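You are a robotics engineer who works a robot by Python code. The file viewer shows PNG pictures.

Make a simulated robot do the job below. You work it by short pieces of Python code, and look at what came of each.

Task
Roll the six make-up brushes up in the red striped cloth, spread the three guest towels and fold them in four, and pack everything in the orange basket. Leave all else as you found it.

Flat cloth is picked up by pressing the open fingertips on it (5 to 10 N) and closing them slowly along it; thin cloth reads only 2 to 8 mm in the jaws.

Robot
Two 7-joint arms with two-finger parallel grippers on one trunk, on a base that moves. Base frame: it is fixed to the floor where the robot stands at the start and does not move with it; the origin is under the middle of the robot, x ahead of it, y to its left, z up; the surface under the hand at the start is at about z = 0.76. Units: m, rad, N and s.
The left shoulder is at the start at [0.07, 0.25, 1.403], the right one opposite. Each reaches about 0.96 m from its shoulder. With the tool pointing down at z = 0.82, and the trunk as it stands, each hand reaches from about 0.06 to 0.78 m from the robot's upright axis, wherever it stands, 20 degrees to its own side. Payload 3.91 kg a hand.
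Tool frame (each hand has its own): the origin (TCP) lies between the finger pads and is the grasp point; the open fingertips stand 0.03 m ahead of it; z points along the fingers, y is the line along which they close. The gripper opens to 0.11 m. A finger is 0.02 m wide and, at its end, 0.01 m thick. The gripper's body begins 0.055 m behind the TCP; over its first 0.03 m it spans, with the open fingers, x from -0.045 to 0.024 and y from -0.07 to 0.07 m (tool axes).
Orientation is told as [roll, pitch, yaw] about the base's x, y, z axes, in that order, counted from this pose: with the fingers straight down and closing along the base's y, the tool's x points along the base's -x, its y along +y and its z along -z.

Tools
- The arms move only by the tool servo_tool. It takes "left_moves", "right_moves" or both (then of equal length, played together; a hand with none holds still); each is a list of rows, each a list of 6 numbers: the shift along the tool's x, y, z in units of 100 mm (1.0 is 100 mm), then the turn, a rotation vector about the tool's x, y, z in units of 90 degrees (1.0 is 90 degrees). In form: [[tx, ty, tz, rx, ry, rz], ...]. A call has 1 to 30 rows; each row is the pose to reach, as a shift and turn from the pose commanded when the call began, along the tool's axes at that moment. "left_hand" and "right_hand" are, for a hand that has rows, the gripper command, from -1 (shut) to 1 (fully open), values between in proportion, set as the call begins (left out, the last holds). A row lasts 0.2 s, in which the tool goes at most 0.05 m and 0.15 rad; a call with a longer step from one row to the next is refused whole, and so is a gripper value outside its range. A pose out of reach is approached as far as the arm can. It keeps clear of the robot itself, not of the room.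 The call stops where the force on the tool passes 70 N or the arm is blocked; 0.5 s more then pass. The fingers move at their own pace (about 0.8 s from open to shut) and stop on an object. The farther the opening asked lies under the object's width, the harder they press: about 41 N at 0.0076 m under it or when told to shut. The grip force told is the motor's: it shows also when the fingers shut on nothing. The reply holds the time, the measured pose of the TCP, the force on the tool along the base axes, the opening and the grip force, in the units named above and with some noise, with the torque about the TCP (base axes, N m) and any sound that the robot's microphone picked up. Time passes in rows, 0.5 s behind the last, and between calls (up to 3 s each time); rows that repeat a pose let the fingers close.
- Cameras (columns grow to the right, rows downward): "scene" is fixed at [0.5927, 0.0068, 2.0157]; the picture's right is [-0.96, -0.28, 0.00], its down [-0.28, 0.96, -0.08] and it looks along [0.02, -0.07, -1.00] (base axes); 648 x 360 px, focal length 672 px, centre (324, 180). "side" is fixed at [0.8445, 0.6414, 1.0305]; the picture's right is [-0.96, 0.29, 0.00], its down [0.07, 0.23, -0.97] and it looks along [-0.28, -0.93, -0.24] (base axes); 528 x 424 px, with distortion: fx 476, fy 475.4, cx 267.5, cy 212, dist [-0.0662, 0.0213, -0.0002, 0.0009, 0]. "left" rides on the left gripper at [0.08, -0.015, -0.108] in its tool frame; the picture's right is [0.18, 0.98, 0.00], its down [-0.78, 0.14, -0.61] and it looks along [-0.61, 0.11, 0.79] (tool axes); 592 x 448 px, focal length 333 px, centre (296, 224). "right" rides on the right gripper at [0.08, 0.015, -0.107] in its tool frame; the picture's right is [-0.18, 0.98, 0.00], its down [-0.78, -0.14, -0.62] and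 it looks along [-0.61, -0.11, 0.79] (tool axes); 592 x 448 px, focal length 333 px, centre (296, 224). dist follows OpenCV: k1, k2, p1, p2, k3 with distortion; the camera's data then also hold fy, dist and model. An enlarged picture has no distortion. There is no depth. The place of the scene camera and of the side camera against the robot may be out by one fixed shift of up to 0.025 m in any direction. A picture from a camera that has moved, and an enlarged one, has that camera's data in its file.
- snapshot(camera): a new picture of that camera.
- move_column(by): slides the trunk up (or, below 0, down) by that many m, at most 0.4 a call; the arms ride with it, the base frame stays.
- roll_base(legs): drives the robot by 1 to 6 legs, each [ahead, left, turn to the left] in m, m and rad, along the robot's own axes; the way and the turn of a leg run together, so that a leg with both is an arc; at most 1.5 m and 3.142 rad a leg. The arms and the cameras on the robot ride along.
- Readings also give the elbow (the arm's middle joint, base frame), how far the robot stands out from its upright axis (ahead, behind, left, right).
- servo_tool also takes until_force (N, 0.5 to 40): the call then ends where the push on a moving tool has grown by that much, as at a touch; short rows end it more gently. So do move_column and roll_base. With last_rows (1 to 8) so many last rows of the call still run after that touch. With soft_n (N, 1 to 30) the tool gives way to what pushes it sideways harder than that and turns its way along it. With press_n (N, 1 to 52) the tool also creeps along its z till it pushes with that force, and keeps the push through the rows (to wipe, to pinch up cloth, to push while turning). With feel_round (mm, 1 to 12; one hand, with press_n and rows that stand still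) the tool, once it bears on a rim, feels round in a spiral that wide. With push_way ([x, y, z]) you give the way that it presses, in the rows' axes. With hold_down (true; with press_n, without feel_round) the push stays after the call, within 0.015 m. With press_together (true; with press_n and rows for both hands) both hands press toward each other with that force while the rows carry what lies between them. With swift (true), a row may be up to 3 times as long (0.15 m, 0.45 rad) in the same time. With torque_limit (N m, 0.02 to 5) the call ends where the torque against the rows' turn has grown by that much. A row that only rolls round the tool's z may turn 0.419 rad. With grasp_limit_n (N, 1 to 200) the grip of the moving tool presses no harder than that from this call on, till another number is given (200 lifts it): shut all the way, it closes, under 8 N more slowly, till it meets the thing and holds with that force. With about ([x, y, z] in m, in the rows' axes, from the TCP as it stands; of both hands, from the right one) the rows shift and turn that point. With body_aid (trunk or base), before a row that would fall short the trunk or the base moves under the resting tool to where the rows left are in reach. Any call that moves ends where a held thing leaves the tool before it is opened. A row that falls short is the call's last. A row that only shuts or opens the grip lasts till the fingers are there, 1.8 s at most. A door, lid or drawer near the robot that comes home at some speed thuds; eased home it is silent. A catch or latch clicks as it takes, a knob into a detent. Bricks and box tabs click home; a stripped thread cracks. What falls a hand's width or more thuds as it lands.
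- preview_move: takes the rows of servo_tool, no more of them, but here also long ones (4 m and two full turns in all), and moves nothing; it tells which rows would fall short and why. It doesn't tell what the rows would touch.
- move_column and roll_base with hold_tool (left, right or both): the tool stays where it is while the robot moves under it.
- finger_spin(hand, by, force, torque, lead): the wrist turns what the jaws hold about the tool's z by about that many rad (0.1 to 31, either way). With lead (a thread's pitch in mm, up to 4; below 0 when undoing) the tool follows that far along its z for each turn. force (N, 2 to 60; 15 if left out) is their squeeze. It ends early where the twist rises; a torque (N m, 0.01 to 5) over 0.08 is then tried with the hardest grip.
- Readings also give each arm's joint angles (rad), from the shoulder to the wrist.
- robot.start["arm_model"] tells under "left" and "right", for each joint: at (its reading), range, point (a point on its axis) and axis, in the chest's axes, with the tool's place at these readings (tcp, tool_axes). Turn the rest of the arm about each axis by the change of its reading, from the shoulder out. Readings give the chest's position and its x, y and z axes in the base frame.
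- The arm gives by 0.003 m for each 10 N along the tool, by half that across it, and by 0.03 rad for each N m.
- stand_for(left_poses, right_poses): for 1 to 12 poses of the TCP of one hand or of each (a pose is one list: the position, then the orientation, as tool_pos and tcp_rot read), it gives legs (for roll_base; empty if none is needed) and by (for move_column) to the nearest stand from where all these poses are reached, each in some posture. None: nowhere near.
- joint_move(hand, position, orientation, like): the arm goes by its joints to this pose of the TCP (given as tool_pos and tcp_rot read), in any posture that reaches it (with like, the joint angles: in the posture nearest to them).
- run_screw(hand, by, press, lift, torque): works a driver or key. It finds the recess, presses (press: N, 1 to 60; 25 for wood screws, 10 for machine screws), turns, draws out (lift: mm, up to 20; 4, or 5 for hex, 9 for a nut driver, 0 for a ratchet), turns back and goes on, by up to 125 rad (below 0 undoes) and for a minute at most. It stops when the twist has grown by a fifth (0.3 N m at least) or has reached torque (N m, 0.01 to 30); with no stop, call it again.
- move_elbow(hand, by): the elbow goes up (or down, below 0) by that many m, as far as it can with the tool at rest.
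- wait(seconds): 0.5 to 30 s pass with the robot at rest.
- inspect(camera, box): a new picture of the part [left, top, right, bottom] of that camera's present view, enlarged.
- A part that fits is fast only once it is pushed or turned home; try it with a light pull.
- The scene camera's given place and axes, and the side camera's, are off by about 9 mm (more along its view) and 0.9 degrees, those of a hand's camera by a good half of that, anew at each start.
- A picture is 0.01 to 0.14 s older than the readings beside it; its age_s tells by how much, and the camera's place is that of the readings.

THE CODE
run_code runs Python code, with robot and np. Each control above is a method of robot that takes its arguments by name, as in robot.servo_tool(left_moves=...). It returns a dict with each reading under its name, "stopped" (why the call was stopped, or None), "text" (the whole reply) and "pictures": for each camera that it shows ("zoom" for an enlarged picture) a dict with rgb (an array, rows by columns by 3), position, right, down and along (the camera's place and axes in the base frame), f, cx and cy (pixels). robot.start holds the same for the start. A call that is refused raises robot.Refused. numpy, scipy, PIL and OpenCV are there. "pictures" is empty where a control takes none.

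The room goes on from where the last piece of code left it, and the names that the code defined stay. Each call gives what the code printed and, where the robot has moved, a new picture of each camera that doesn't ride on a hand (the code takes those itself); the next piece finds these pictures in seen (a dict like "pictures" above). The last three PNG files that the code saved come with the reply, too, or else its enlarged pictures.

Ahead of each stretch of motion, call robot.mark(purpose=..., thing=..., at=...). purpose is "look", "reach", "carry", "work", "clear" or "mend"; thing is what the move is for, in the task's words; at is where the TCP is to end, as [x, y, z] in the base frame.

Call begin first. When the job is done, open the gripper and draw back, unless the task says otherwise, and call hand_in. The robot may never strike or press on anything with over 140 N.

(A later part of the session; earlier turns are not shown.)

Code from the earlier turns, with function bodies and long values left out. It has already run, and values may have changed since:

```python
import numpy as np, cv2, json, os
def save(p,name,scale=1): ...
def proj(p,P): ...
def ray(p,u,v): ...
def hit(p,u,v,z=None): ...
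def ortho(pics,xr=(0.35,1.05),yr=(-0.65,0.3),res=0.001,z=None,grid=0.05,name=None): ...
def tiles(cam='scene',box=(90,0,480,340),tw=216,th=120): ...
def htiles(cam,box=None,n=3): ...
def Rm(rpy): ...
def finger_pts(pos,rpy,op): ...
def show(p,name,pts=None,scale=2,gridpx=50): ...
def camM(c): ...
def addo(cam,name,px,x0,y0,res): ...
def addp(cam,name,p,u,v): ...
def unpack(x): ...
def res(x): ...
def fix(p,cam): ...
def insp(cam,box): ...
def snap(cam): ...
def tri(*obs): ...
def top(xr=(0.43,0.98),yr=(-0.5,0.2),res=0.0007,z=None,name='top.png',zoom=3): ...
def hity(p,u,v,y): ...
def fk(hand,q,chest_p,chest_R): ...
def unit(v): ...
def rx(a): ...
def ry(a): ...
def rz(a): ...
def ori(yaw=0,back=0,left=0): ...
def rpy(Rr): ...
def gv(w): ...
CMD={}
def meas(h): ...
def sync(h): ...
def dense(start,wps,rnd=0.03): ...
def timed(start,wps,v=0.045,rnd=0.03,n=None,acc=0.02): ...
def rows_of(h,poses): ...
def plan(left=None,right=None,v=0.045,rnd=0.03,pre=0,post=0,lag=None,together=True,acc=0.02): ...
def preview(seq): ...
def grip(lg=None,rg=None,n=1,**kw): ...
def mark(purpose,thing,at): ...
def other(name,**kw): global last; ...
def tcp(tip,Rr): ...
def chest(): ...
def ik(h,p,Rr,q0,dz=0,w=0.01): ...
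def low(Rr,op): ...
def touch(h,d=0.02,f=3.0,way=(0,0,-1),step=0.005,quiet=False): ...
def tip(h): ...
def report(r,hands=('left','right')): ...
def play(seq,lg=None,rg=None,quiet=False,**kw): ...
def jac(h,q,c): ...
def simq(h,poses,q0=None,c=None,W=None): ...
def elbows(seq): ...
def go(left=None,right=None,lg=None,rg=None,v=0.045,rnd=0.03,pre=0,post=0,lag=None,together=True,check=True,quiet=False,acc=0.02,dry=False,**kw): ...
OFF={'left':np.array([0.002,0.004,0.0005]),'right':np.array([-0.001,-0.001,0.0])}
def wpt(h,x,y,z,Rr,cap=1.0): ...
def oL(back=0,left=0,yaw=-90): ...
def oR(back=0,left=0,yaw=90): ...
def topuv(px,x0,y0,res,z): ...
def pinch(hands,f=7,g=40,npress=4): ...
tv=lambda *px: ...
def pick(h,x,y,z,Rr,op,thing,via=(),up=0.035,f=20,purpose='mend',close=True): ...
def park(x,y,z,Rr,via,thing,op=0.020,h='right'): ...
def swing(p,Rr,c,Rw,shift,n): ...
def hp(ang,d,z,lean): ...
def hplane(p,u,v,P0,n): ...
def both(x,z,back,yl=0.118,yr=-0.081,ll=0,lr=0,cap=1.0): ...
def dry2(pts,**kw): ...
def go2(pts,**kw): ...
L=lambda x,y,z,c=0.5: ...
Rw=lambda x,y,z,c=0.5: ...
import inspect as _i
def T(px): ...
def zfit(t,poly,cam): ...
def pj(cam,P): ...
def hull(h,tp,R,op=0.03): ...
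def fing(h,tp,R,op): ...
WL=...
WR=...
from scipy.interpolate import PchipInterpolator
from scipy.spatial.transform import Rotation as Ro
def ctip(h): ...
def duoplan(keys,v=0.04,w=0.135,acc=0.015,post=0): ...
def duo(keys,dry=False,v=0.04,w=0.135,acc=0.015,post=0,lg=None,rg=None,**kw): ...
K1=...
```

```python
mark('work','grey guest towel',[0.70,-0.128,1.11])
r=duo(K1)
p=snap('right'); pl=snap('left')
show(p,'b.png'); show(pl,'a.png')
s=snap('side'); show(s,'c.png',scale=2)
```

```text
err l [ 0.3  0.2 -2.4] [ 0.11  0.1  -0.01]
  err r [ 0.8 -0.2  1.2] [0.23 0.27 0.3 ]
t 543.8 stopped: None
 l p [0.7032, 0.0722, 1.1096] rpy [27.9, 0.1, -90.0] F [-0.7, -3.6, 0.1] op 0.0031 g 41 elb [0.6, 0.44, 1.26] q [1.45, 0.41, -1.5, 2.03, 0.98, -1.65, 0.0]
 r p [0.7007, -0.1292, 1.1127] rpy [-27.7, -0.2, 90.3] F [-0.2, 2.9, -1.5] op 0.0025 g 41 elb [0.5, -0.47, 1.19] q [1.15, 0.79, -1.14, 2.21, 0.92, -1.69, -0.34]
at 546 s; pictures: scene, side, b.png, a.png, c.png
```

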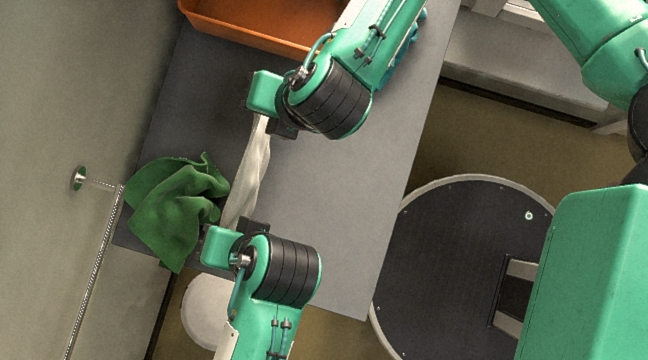

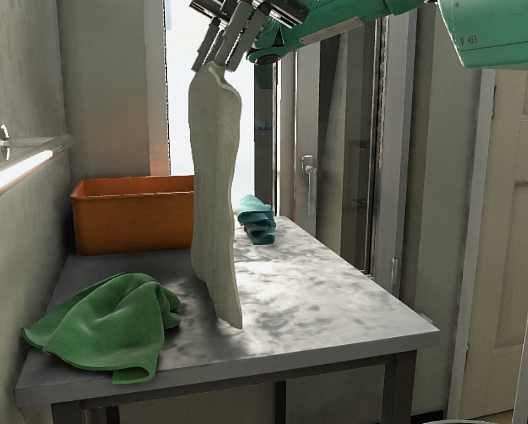

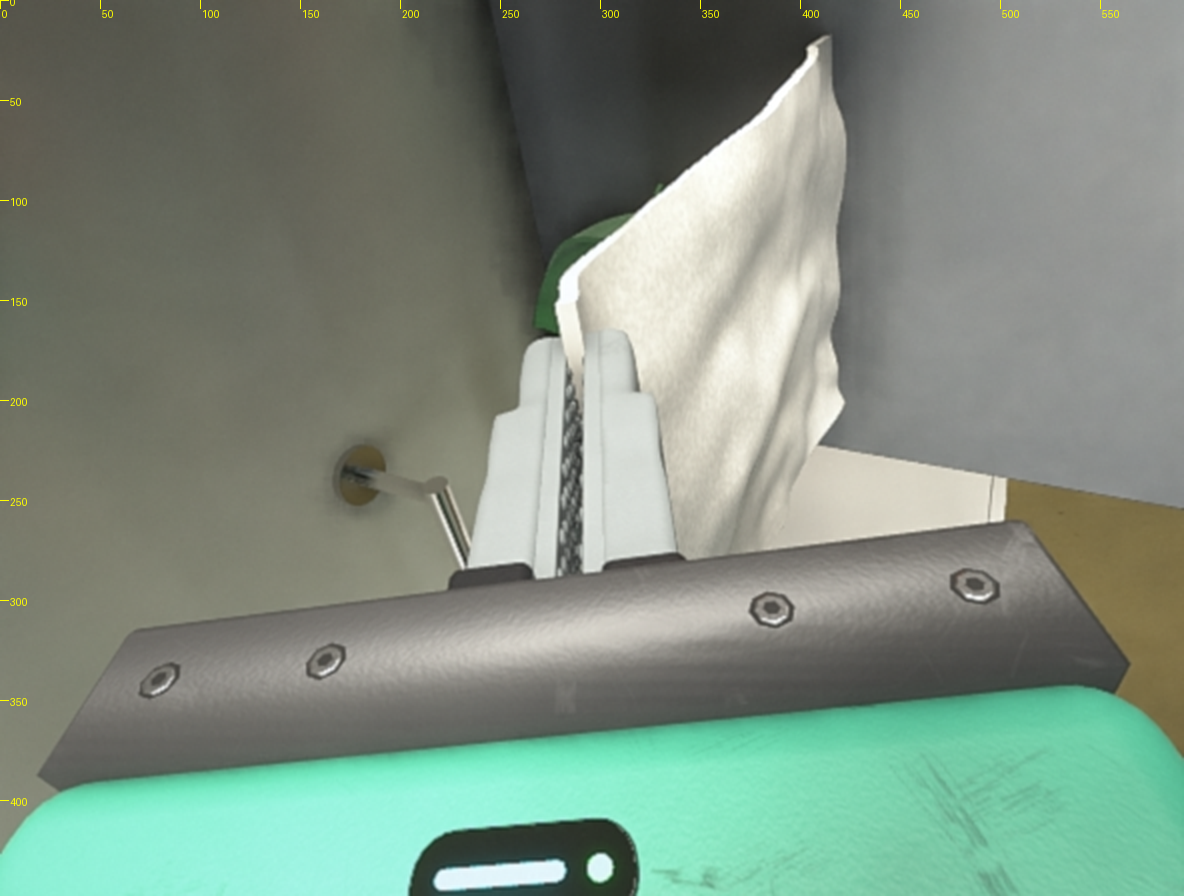

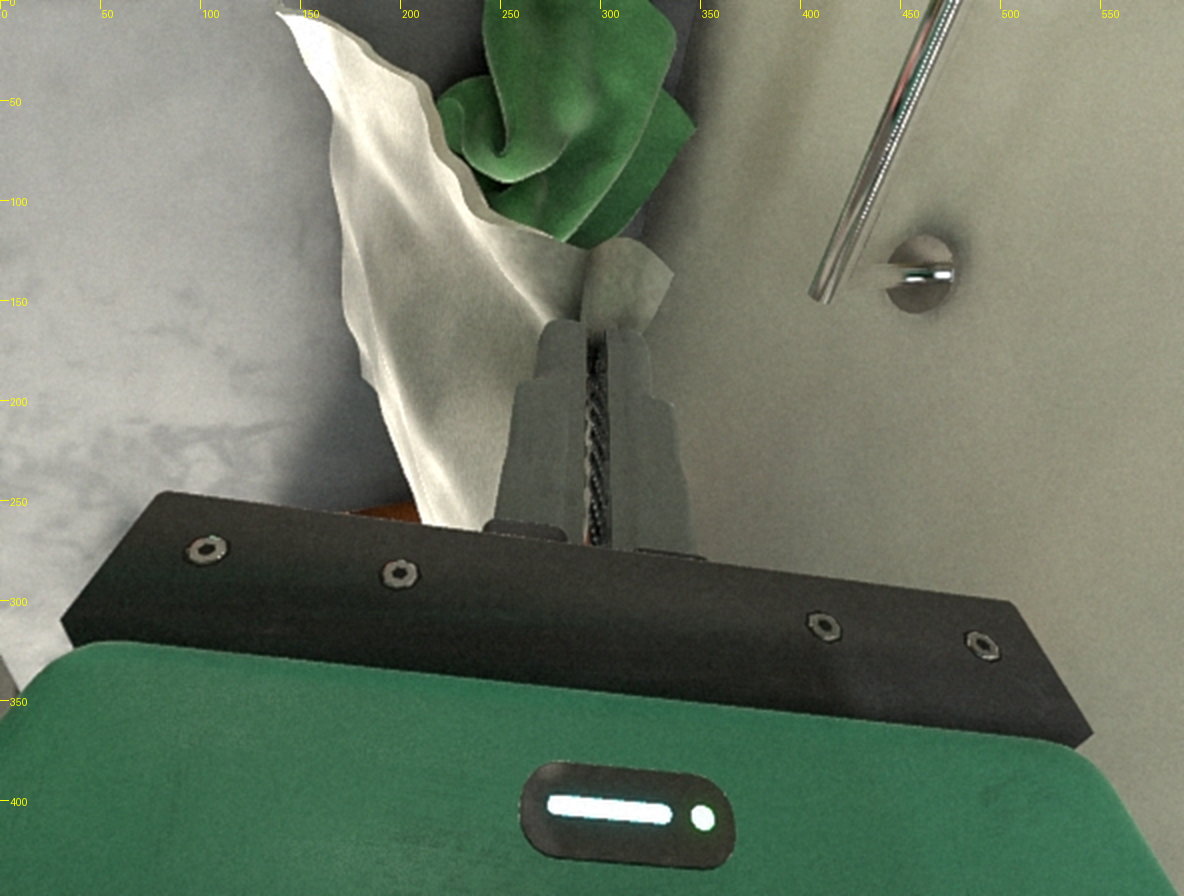

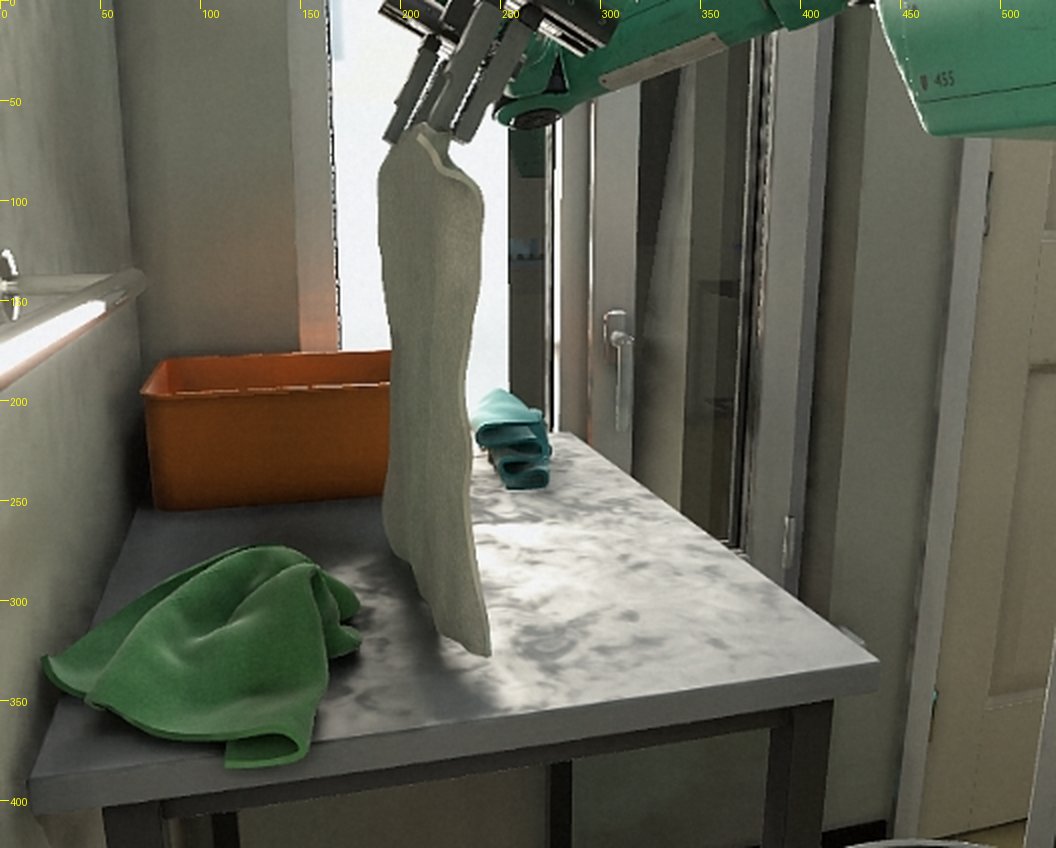

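```python
print(tri((s,244,327),(pl,139,5),(p,422,201)))
print(tri((s,196,275),(p,414,18)))
print(tri((s,208,68),(pl,336,137)))
```

```text
(array([0.6987, 0.0949, 0.7692]), np.float64(0.0063))
(array([ 0.7271, -0.1409,  0.7554]), np.float64(0.0002))
(array([0.738 , 0.0923, 1.0791]), np.float64(0.0017))
at 546 s; pictures: none, as the robot has not moved
```

```python
def pair(cx,cy,z,phi,d=0.194,bl=0,ll=0,br=0,lr=0):
    # phi: turn of the pair from the normal stance (left hand at +y), degrees, counter-clockwise
    a=np.radians(90+phi); e=np.array([np.cos(a),np.sin(a),0])*d/2; c=np.array([cx,cy,z])
    return (c+e,ori(-90+phi,bl,ll),c-e,ori(90+phi,br,lr))
print('a: lay to +y')
Ka=[pair(0.67,-0.09,1.095,45,bl=22,ll=12,br=22,lr=0),pair(0.615,-0.15,1.085,90,bl=10,ll=22,br=18,lr=5),pair(0.615,-0.02,0.965,90,bl=5,ll=15,br=8,lr=8),pair(0.615,0.16,0.79,90,bl=0,ll=15,br=0,lr=15)]
duo(Ka,dry=True)
print('b: lay to -y, left far')
Kb=[pair(0.67,0.07,1.095,-45,bl=22,ll=0,br=22,lr=-12),pair(0.615,0.17,1.085,-90,bl=18,ll=-5,br=10,lr=-22),pair(0.615,0.04,0.965,-90,bl=8,ll=-8,br=5,lr=-15),pair(0.615,-0.145,0.79,-90,bl=0,ll=-10,br=0,lr=-10)]
duo(Kb,dry=True);
```

```text
a: lay to +y
26 every row is in reach dist 0.194 0.1958
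left {'ymin': np.float64(0.238), 'ymax': np.float64(0.567), 'zmin': np.float64(1.033), 'end': array([0.4 , 0.57, 1.06]), 'q': array([ 0.58,  0.78, -1.35,  2.09,  0.81, -1.22,  1.25]), 'margin': array([1.53, 0.29, 1.08, 0.31, 1.88, 0.14, 1.21])}
right {'ymin': np.float64(-0.489), 'ymax': np.float64(-0.11), 'zmin': np.float64(1.107), 'end': array([ 0.57, -0.11,  1.11]), 'q': array([ 1.05, -0.18, -1.64,  0.96,  1.03, -1.55, -1.92]), 'margin': array([1.6 , 0.22, 0.93, 0.32, 1.71, 0.31, 1.09])}
b: lay to -y, left far
26 left hand would fall short: row 26 (row 26: the arm would meet the robot's body; short by 0.004 m and 0.0 rad; the last pose is in reach with the trunk moved by -0.3 m; with body_aid the robot looks for a place from which the rows are in reach) dist 0.194 0.1958
left {'ymin': np.float64(0.128), 'ymax': np.float64(0.518), 'zmin': np.float64(1.142), 'end': array([0.56, 0.13, 1.14]), 'q': array([ 1.13, -0.4 , -1.83,  0.67,  1.3 , -1.37, -1.97]), 'margin': array([1.33, 0.01, 0.73, 0.47, 1.56, 0.38, 1.03])}
right {'ymin': np.float64(-0.495), 'ymax': np.float64(-0.17), 'zmin': np.float64(0.988), 'end': array([ 0.32, -0.49,  1.04]), 'q': array([ 0.29,  0.87, -0.99,  2.12,  0.79, -1.36,  1.02]), 'margin': array([ 1.44,  0.37,  1.43,  0.14,  1.92, -0.05,  1.38])}
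at 546 s; pictures: scene, side
```

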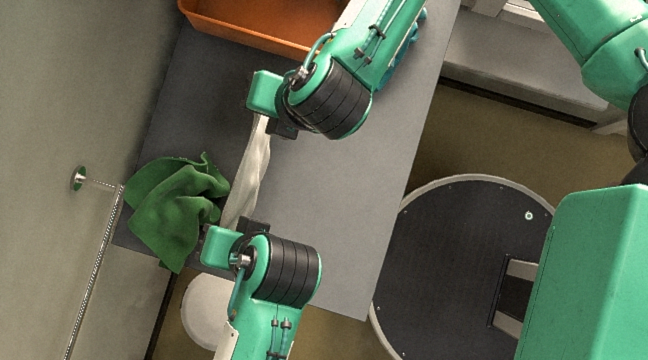

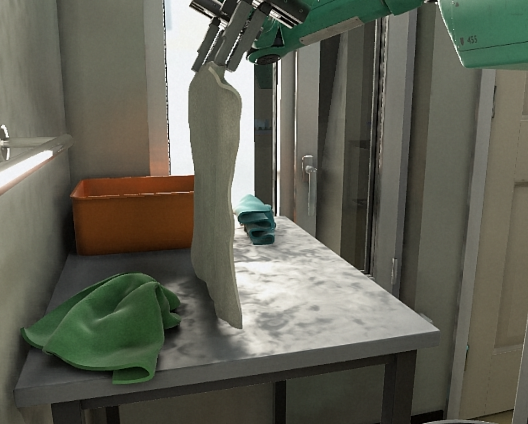

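```python
def pair2(cx,cy,z,phi,dz=0,dy=0,**k):
    a,b,c,d=pair(cx,cy,z,phi,**k)
    a=a+np.array([0,-dy/2,-dz/2]); c=c+np.array([0,dy/2,dz/2]); return (a,b,c,d)
Ka=[pair2(0.672,-0.085,1.103,42,dz=0.008,bl=24,ll=12,br=24,lr=0),pair2(0.617,-0.18,1.095,90,dz=0.012,d=0.193,bl=12,ll=26,br=18,lr=10)]
duo(Ka,dry=True)
mark('work','grey guest towel',[0.705,-0.175,1.13])
r=duo(Ka)
s=snap('side'); show(s,'c.png',scale=2)
```

```text
16 every row is in reach dist 0.1934 0.1959
left {'ymin': np.float64(0.219), 'ymax': np.float64(0.442), 'zmin': np.float64(1.082), 'end': array([0.56, 0.22, 1.08]), 'q': array([ 0.96, -0.16, -1.22,  1.99,  0.76, -1.79,  1.79]), 'margin': array([1.53, 0.25, 1.08, 0.33, 1.88, 0.16, 1.21])}
right {'ymin': np.float64(-0.489), 'ymax': np.float64(-0.473), 'zmin': np.float64(1.19), 'end': array([ 0.51, -0.49,  1.26]), 'q': array([ 1.41,  0.84, -1.36,  2.11,  1.16, -1.75, -1.98]), 'margin': array([1.56, 1.2 , 1.2 , 0.32, 1.7 , 0.26, 1.02])}
  err l [-0.3  0.5 -2.2] [ 0.25  0.08 -0.18]
  err r [ 0.6 -1.1  0.4] [ 0.06  0.3  -0.14]
t 549.5 stopped: None
 l p [0.516, -0.1626, 1.1137] rpy [-26.2, -10.7, 5.1] F [-0.3, -0.7, 0.1] op 0.0028 g 41 elb [0.58, 0.23, 1.12] q [1.08, -0.12, -1.3, 2.0, 0.85, -1.7, 1.9]
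 r p [0.7038, -0.1771, 1.1295] rpy [10.4, 17.4, -176.9] F [0.0, 0.2, -1.4] op 0.0025 g 40 elb [0.51, -0.49, 1.26] q [1.4, 0.84, -1.35, 2.11, 1.17, -1.76, -1.97]
at 550 s; pictures: scene, side, c.png
```

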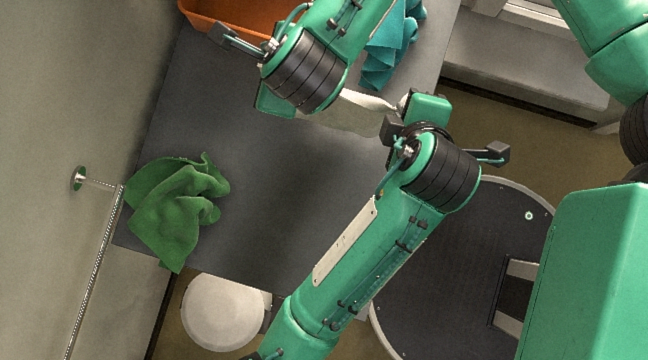

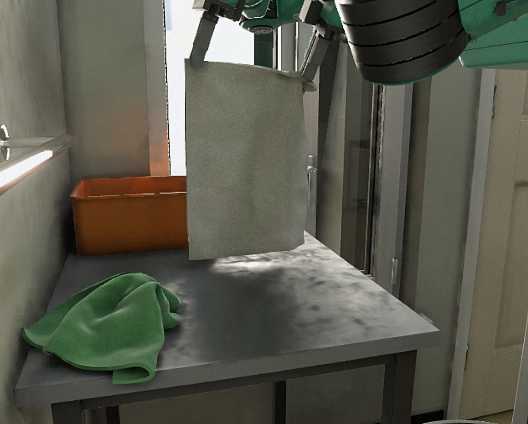

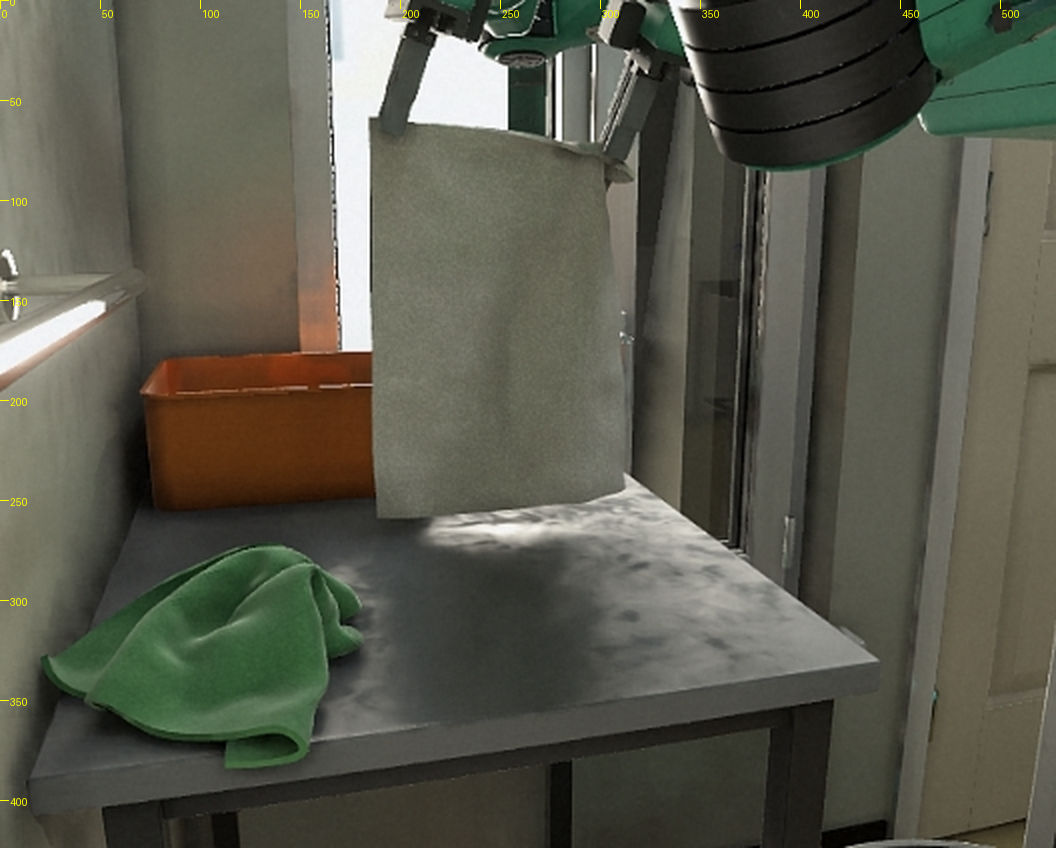

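```python
k=dict(d=0.193)
Kl=[pair2(0.617,-0.135,1.065,90,dz=0.012,bl=11,ll=25,br=16,lr=12,**k),
    pair2(0.617,-0.02,0.955,90,dz=0.008,dy=0.005,bl=6,ll=22,br=8,lr=14,**k),
    pair2(0.617,0.085,0.845,90,dz=0.003,dy=0.010,bl=2,ll=22,br=2,lr=18,**k),
    pair2(0.617,0.135,0.797,90,dy=0.012,bl=0,ll=24,br=0,lr=22,**k),
    pair2(0.617,0.156,0.778,90,dz=0.004,dy=0.013,bl=0,ll=25,br=0,lr=24,**k)]
duo(Kl,dry=True,v=0.035)
mark('work','grey guest towel',[0.713,0.175,0.807])
r=duo(Kl,v=0.035)
s=snap('side'); show(s,'c.png',scale=2)
top((0.43,0.85),(-0.26,0.26),0.0005,0.764,name='top.png',zoom=3)
```

```text
16 every row is in reach dist 0.1932 0.1941
left {'ymin': np.float64(0.247), 'ymax': np.float64(0.582), 'zmin': np.float64(1.058), 'end': array([0.41, 0.58, 1.08]), 'q': array([ 0.66,  0.84, -1.49,  2.03,  0.9 , -0.91,  1.2 ]), 'margin': array([1.81, 0.32, 1.08, 0.31, 1.96, 0.33, 1.12])}
right {'ymin': np.float64(-0.476), 'ymax': np.float64(-0.057), 'zmin': np.float64(1.109), 'end': array([ 0.55, -0.06,  1.11]), 'q': array([ 1.03, -0.32, -1.69,  0.72,  1.  , -1.62, -1.98]), 'margin': array([1.57, 0.08, 0.88, 0.42, 1.71, 0.21, 1.02])}
  err l [ 1.2  1.2 -0.3] [ 0.19 -0.23 -0.17]
  err r [-0.1  3.   1. ] [-0.12  0.11  0.02]
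t 556.6 stopped: None
 l p [0.5237, 0.1674, 0.8034] rpy [-24.8, -0.2, -0.2] F [-0.2, -0.7, 0.3] op 0.0028 g 41 elb [0.4, 0.58, 1.08] q [0.65, 0.83, -1.48, 2.04, 0.88, -0.93, 1.21]
 r p [0.7124, 0.1767, 0.8084] rpy [24.1, -0.1, 180.0] F [0.2, 0.0, -0.8] op 0.0025 g 41 elb [0.55, -0.06, 1.11] q [1.04, -0.31, -1.69, 0.75, 1.0, -1.63, -1.96]
at 557 s; pictures: scene, side, c.png, top.png
```

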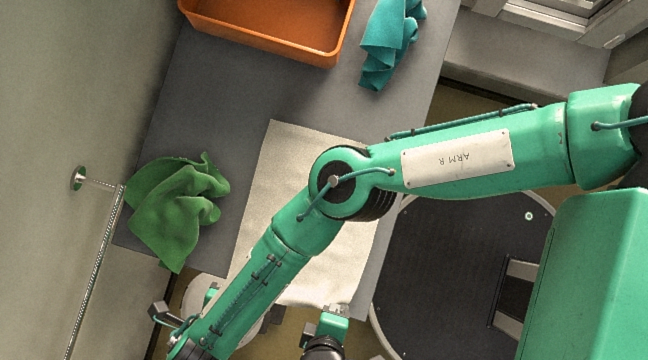

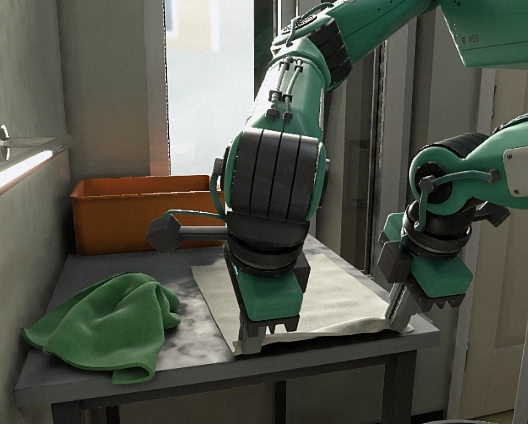

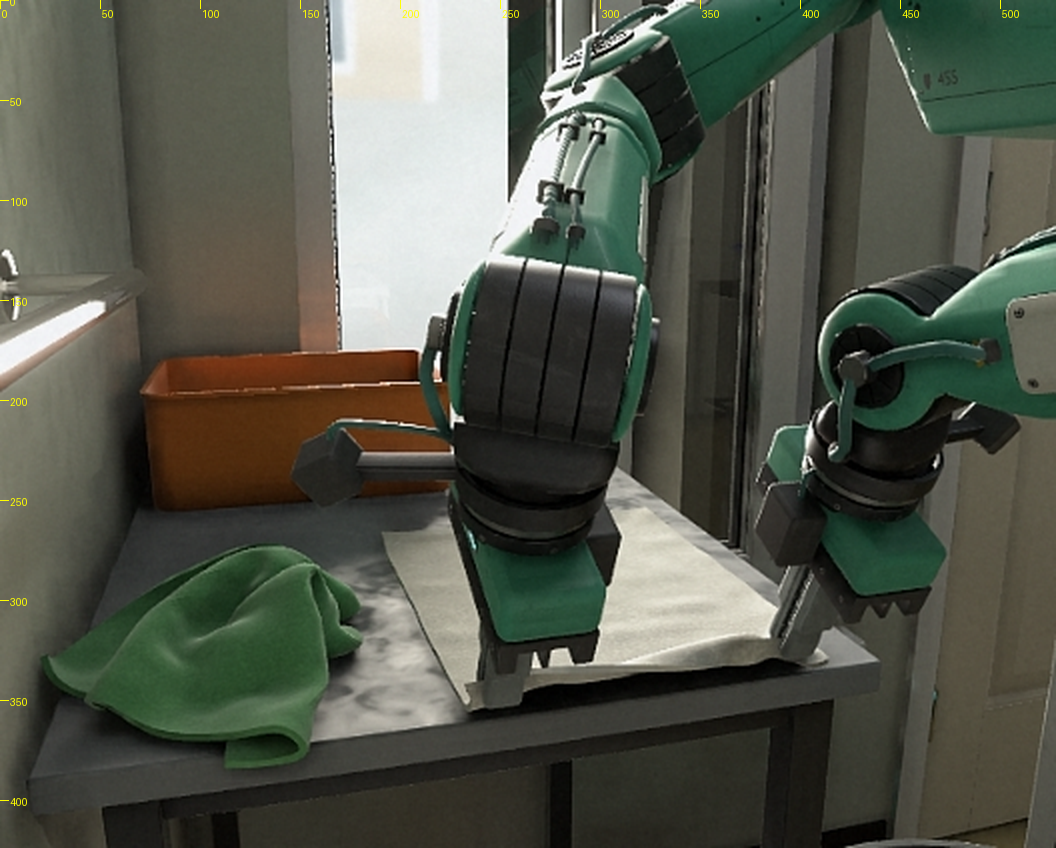

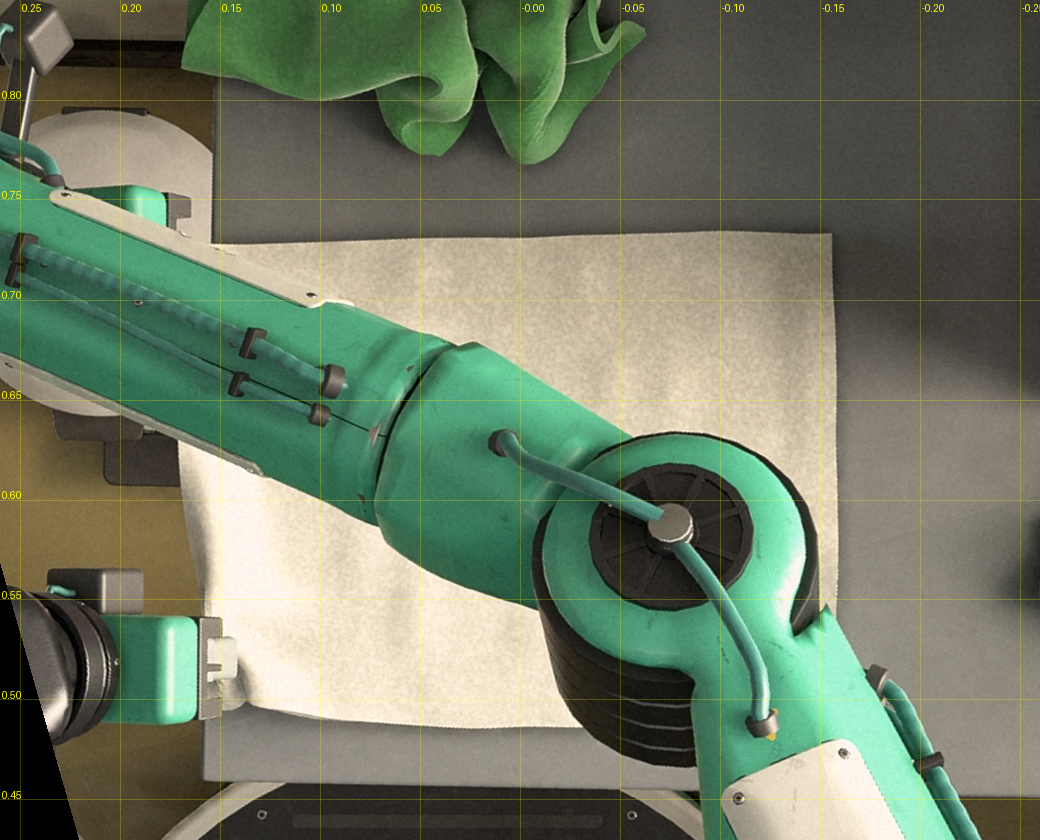

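```python
mark('clear','grey guest towel',[0.713,0.205,0.85])
Rl=ori(0,0,25); Rr=ori(180,0,24)
r=go(left=[wpt('left',0.521,0.178,0.772,Rl),wpt('left',0.53,0.195,0.815,ori(-10,0,20))],
     right=[wpt('right',0.713,0.185,0.777,ori(180,0,19)),wpt('right',0.713,0.19,0.82,ori(172,0,14))],lg=0.024,rg=0.022,pre=2,v=0.015,rnd=0.012)
s=snap('side'); show(s,'c.png',scale=2)
pl=snap('left'); show(pl,'a.png')
```

```text
err l [ 0.3 -0.7 -0.2] [-0.08  0.15 -0.11]
  err r [-0.1 -2.1 -0.4] [ 0.05  0.32 -0.06]
t 559.7 stopped: None
 l p [0.5323, 0.2086, 0.8435] rpy [-19.8, -3.3, -9.5] F [-0.5, -0.7, 0.2] op 0.0238 g 0 elb [0.41, 0.61, 1.12] q [0.76, 0.93, -1.5, 2.13, 0.96, -1.02, 1.04]
 r p [0.7119, 0.1942, 0.8487] rpy [13.9, 1.6, 172.2] F [0.2, 0.0, -0.8] op 0.0216 g 0 elb [0.57, -0.1, 1.11] q [1.06, -0.22, -1.57, 0.96, 1.02, -1.61, -1.77]
at 560 s; pictures: scene, side, c.png, a.png
```

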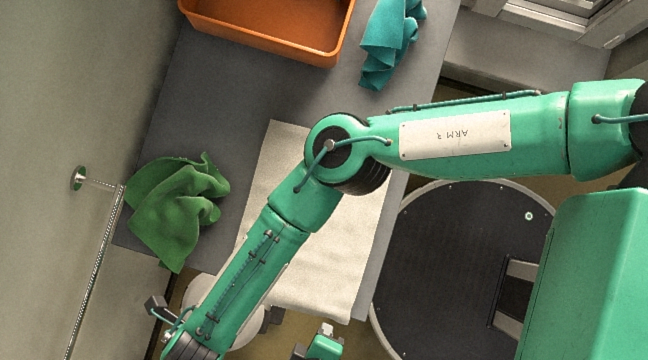

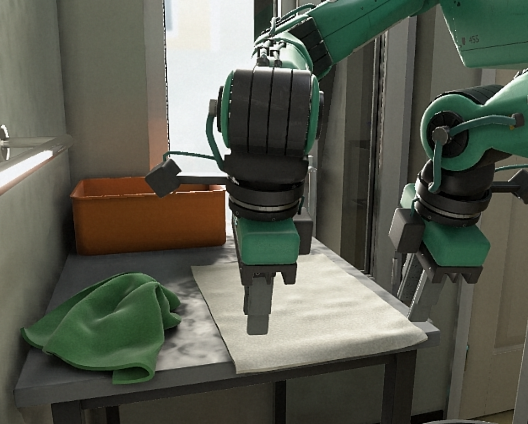

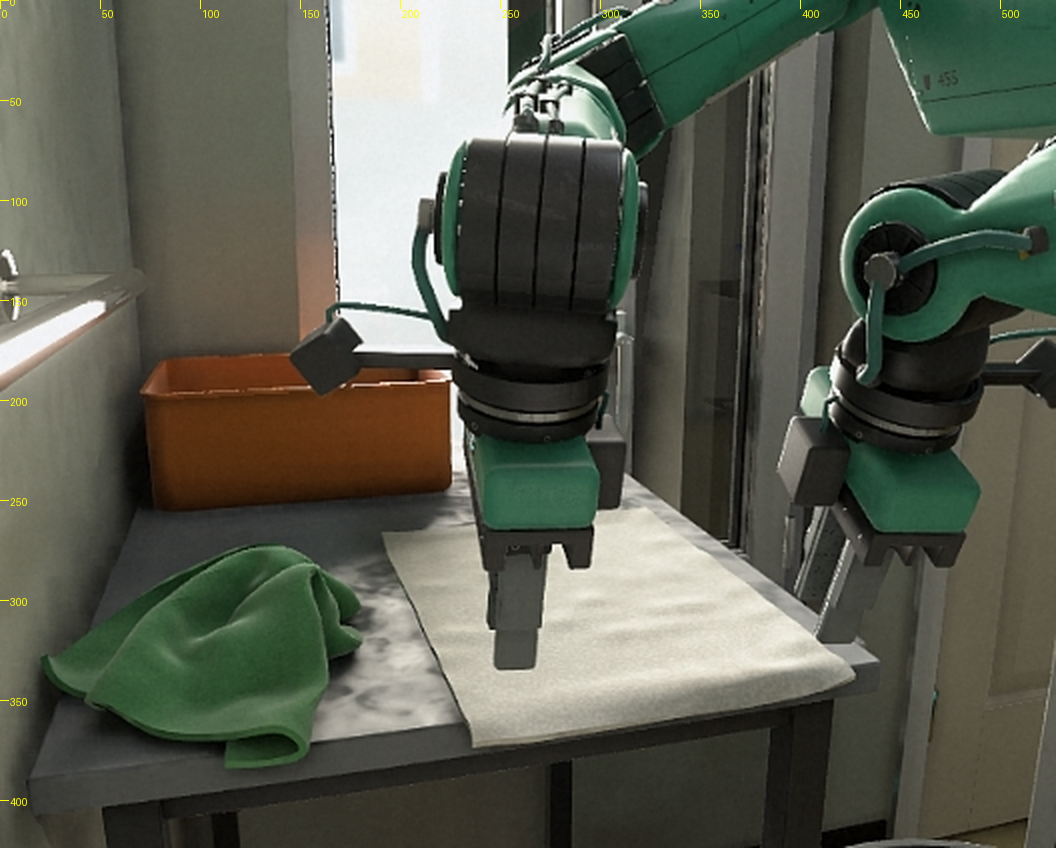

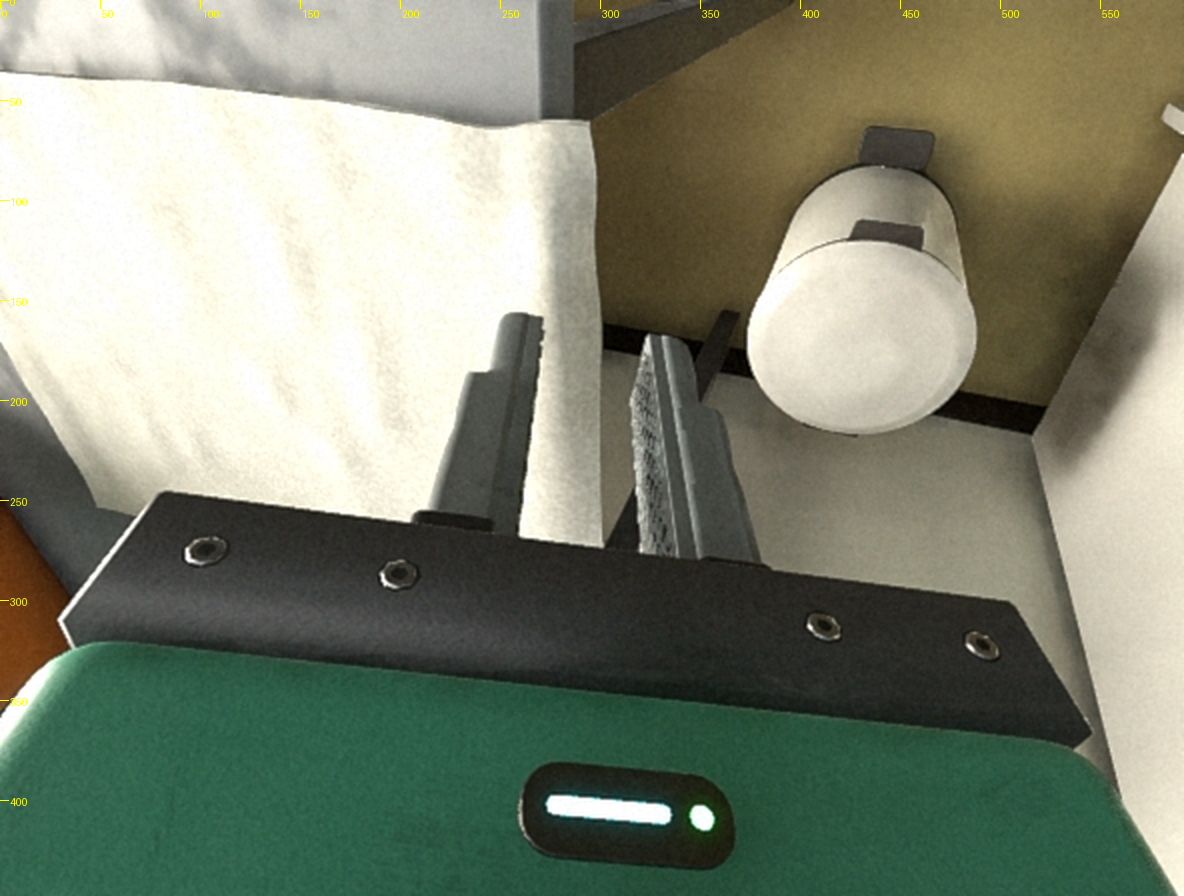

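```python
mark('reach','grey guest towel',[0.715,-0.122,0.795])
WR=[wpt('right',0.715,0.03,0.84,ori(135,0,4)),wpt('right',0.7155,-0.122,0.79,oR(0,0))]
WL=[wpt('left',0.60,0.185,0.835,ori(-50,0,10)),wpt('left',0.7105,0.138,0.79,oL(0,0))]
go(left=WL,right=WR,dry=True)
r=go(left=WL,right=WR,lg=0.028,rg=0.028)
top((0.43,0.85),(-0.26,0.26),0.0005,0.764,name='top.png',zoom=3)
p=snap('right'); pl=snap('left')
show(p,'b.png',pts=fing('right',(0.7155,-0.122,0.764),oR(0,0),0.028))
show(pl,'a.png',pts=fing('left',(0.7105,0.138,0.764),oL(0,0),0.028))
```

```text
13 every row is in reach {'left': {'ymin': np.float64(0.456), 'ymax': np.float64(0.608), 'zmin': np.float64(1.117), 'end': array([0.56, 0.46, 1.14]), 'q': array([ 1.13,  0.44, -1.72,  1.52,  1.16, -1.24, -0.39]), 'margin': array([1.84, 0.84, 0.85, 0.4 , 1.7 , 0.77, 2.  ])}, 'right': {'ymin': np.float64(-0.404), 'ymax': np.float64(-0.105), 'zmin': np.float64(1.066), 'end': array([ 0.48, -0.4 ,  1.07]), 'q': array([ 0.79,  0.59, -1.23,  1.58,  0.94, -1.45, -0.65]), 'margin': array([1.9 , 0.22, 1.  , 0.93, 1.85, 0.4 , 1.26])}}
  err l [-0.7 -1.6 -0.1] [ 0.17 -0.11 -0.13]
  err r [-0.3  0.1 -0.6] [0.29 0.29 0.01]
t 563.5 stopped: None
 l p [0.7118, 0.1404, 0.8204] rpy [0.1, 0.2, -90.1] F [-0.6, -0.4, 0.2] op 0.0280 g 0 elb [0.56, 0.46, 1.14] q [1.12, 0.45, -1.71, 1.54, 1.15, -1.24, -0.38]
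 r p [0.7142, -0.1229, 0.8194] rpy [0.3, -0.3, 90.0] F [-0.1, -0.1, 0.1] op 0.0277 g 0 elb [0.48, -0.41, 1.07] q [0.81, 0.6, -1.25, 1.6, 0.95, -1.44, -0.63]
at 564 s; pictures: scene, side, top.png, b.png, a.png
```

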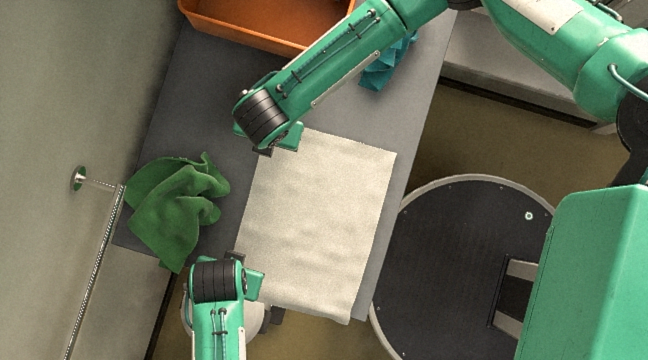

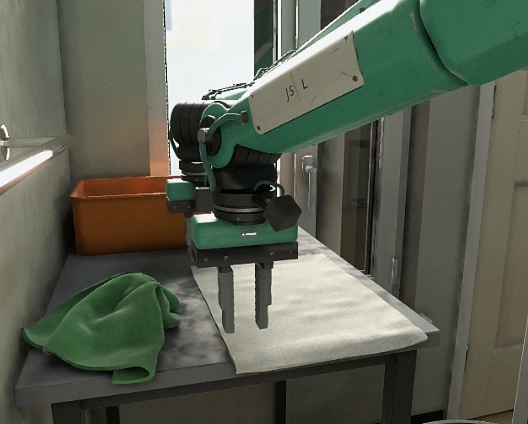

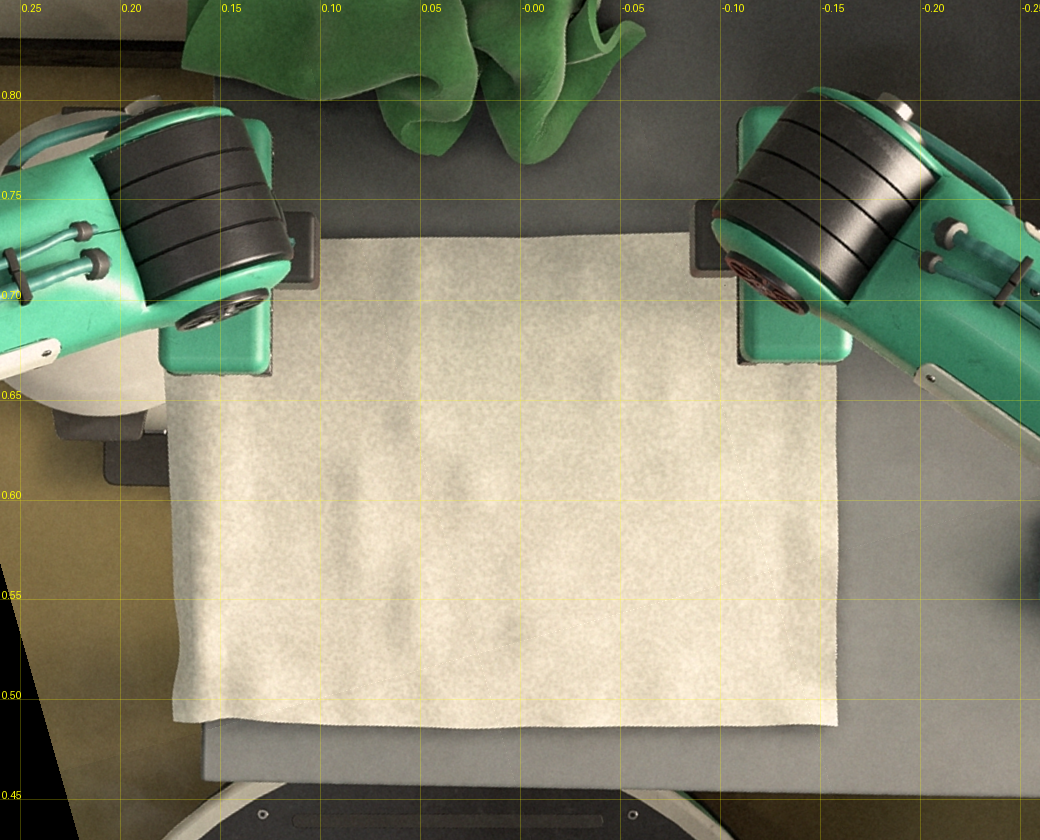

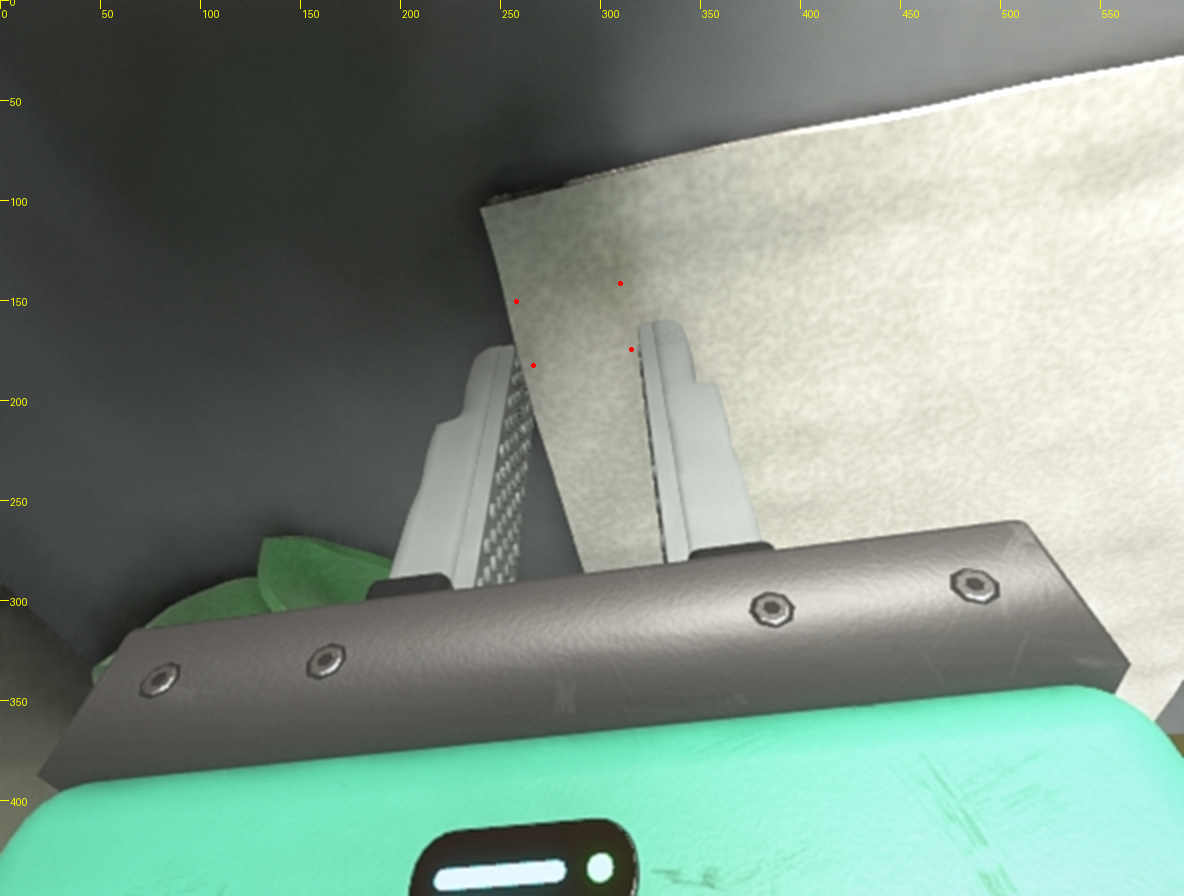

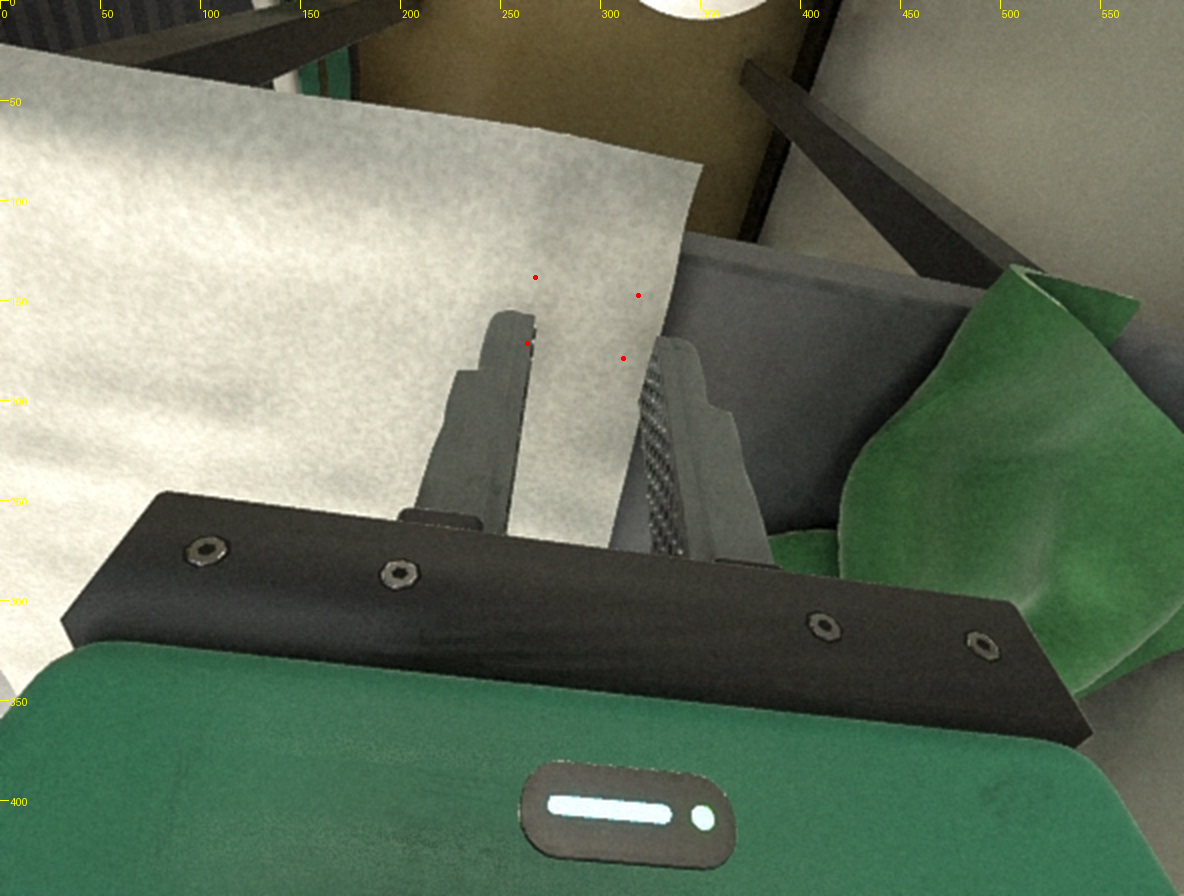

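```python
r=go(left=[wpt('left',0.7125,0.138,0.767,oL(0,0))],right=[wpt('right',0.7145,-0.122,0.767,oR(0,0))],v=0.015)
r=pinch(['left','right'],f=7,g=40)
p=snap('right'); pl=snap('left')
show(p,'b.png'); show(pl,'a.png')
print(ctip('left'),ctip('right'))
```

```text
err l [-0.8  0.3  0.2] [ 0.17 -0.11 -0.13]
  err r [-0.2  0.2  0.1] [0.29 0.29 0.01]
t 564.4 stopped: None
 l p [0.7137, 0.1423, 0.7977] rpy [0.1, 0.2, -90.1] F [-0.5, -0.5, 0.2] op 0.0280 g 0 elb [0.56, 0.45, 1.13] q [1.09, 0.44, -1.72, 1.49, 1.13, -1.21, -0.4]
 r p [0.7133, -0.1228, 0.7971] rpy [0.3, -0.3, 90.0] F [-0.2, 0.1, -0.1] op 0.0277 g 0 elb [0.48, -0.4, 1.06] q [0.78, 0.58, -1.26, 1.56, 0.93, -1.4, -0.65]
t 565.3 stopped: None
 l p [0.715, 0.1423, 0.7942] rpy [0.2, 0.1, -90.1] F [-0.5, -0.7, 7.1] op 0.0277 g 0 elb [0.56, 0.45, 1.13] q [1.09, 0.43, -1.72, 1.48, 1.13, -1.2, -0.41]
 r p [0.7131, -0.1227, 0.7925] rpy [0.2, -0.2, 90.0] F [-0.3, -1.1, 8.1] op 0.0277 g 0 elb [0.48, -0.4, 1.06] q [0.78, 0.57, -1.26, 1.54, 0.93, -1.4, -0.65]
 extra {'left_mean force': [-0.25, -0.73, 3.26], 'right_mean force': [-0.18, -0.29, 2.79]}
  err l [-0.5 -0.5  0. ] [-0.23  0.06 -0.34]
  err r [0.2 0.5 0.3] [ 0.   -0.    0.11]
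t 567.3 stopped: None
 l p [0.7145, 0.1418, 0.7942] rpy [0.1, -0.1, -90.5] F [-0.8, -0.6, 7.1] op 0.0031 g 41 elb [0.56, 0.45, 1.13] q [1.09, 0.43, -1.72, 1.48, 1.13, -1.2, -0.42]
 r p [0.7133, -0.1222, 0.7928] rpy [0.2, -0.2, 90.1] F [-0.8, 0.4, 6.7] op 0.0036 g 41 elb [0.48, -0.4, 1.06] q [0.78, 0.57, -1.26, 1.54, 0.93, -1.4, -0.65]
 extra {'left_mean force': [-1.18, -0.62, 7.43], 'right_mean force': [-0.69, 0.28, 6.74]}
[0.71255951 0.13773951 0.76370012] [ 0.7141798  -0.12111027  0.76280037]
at 567 s; pictures: scene, side, b.png, a.png
```

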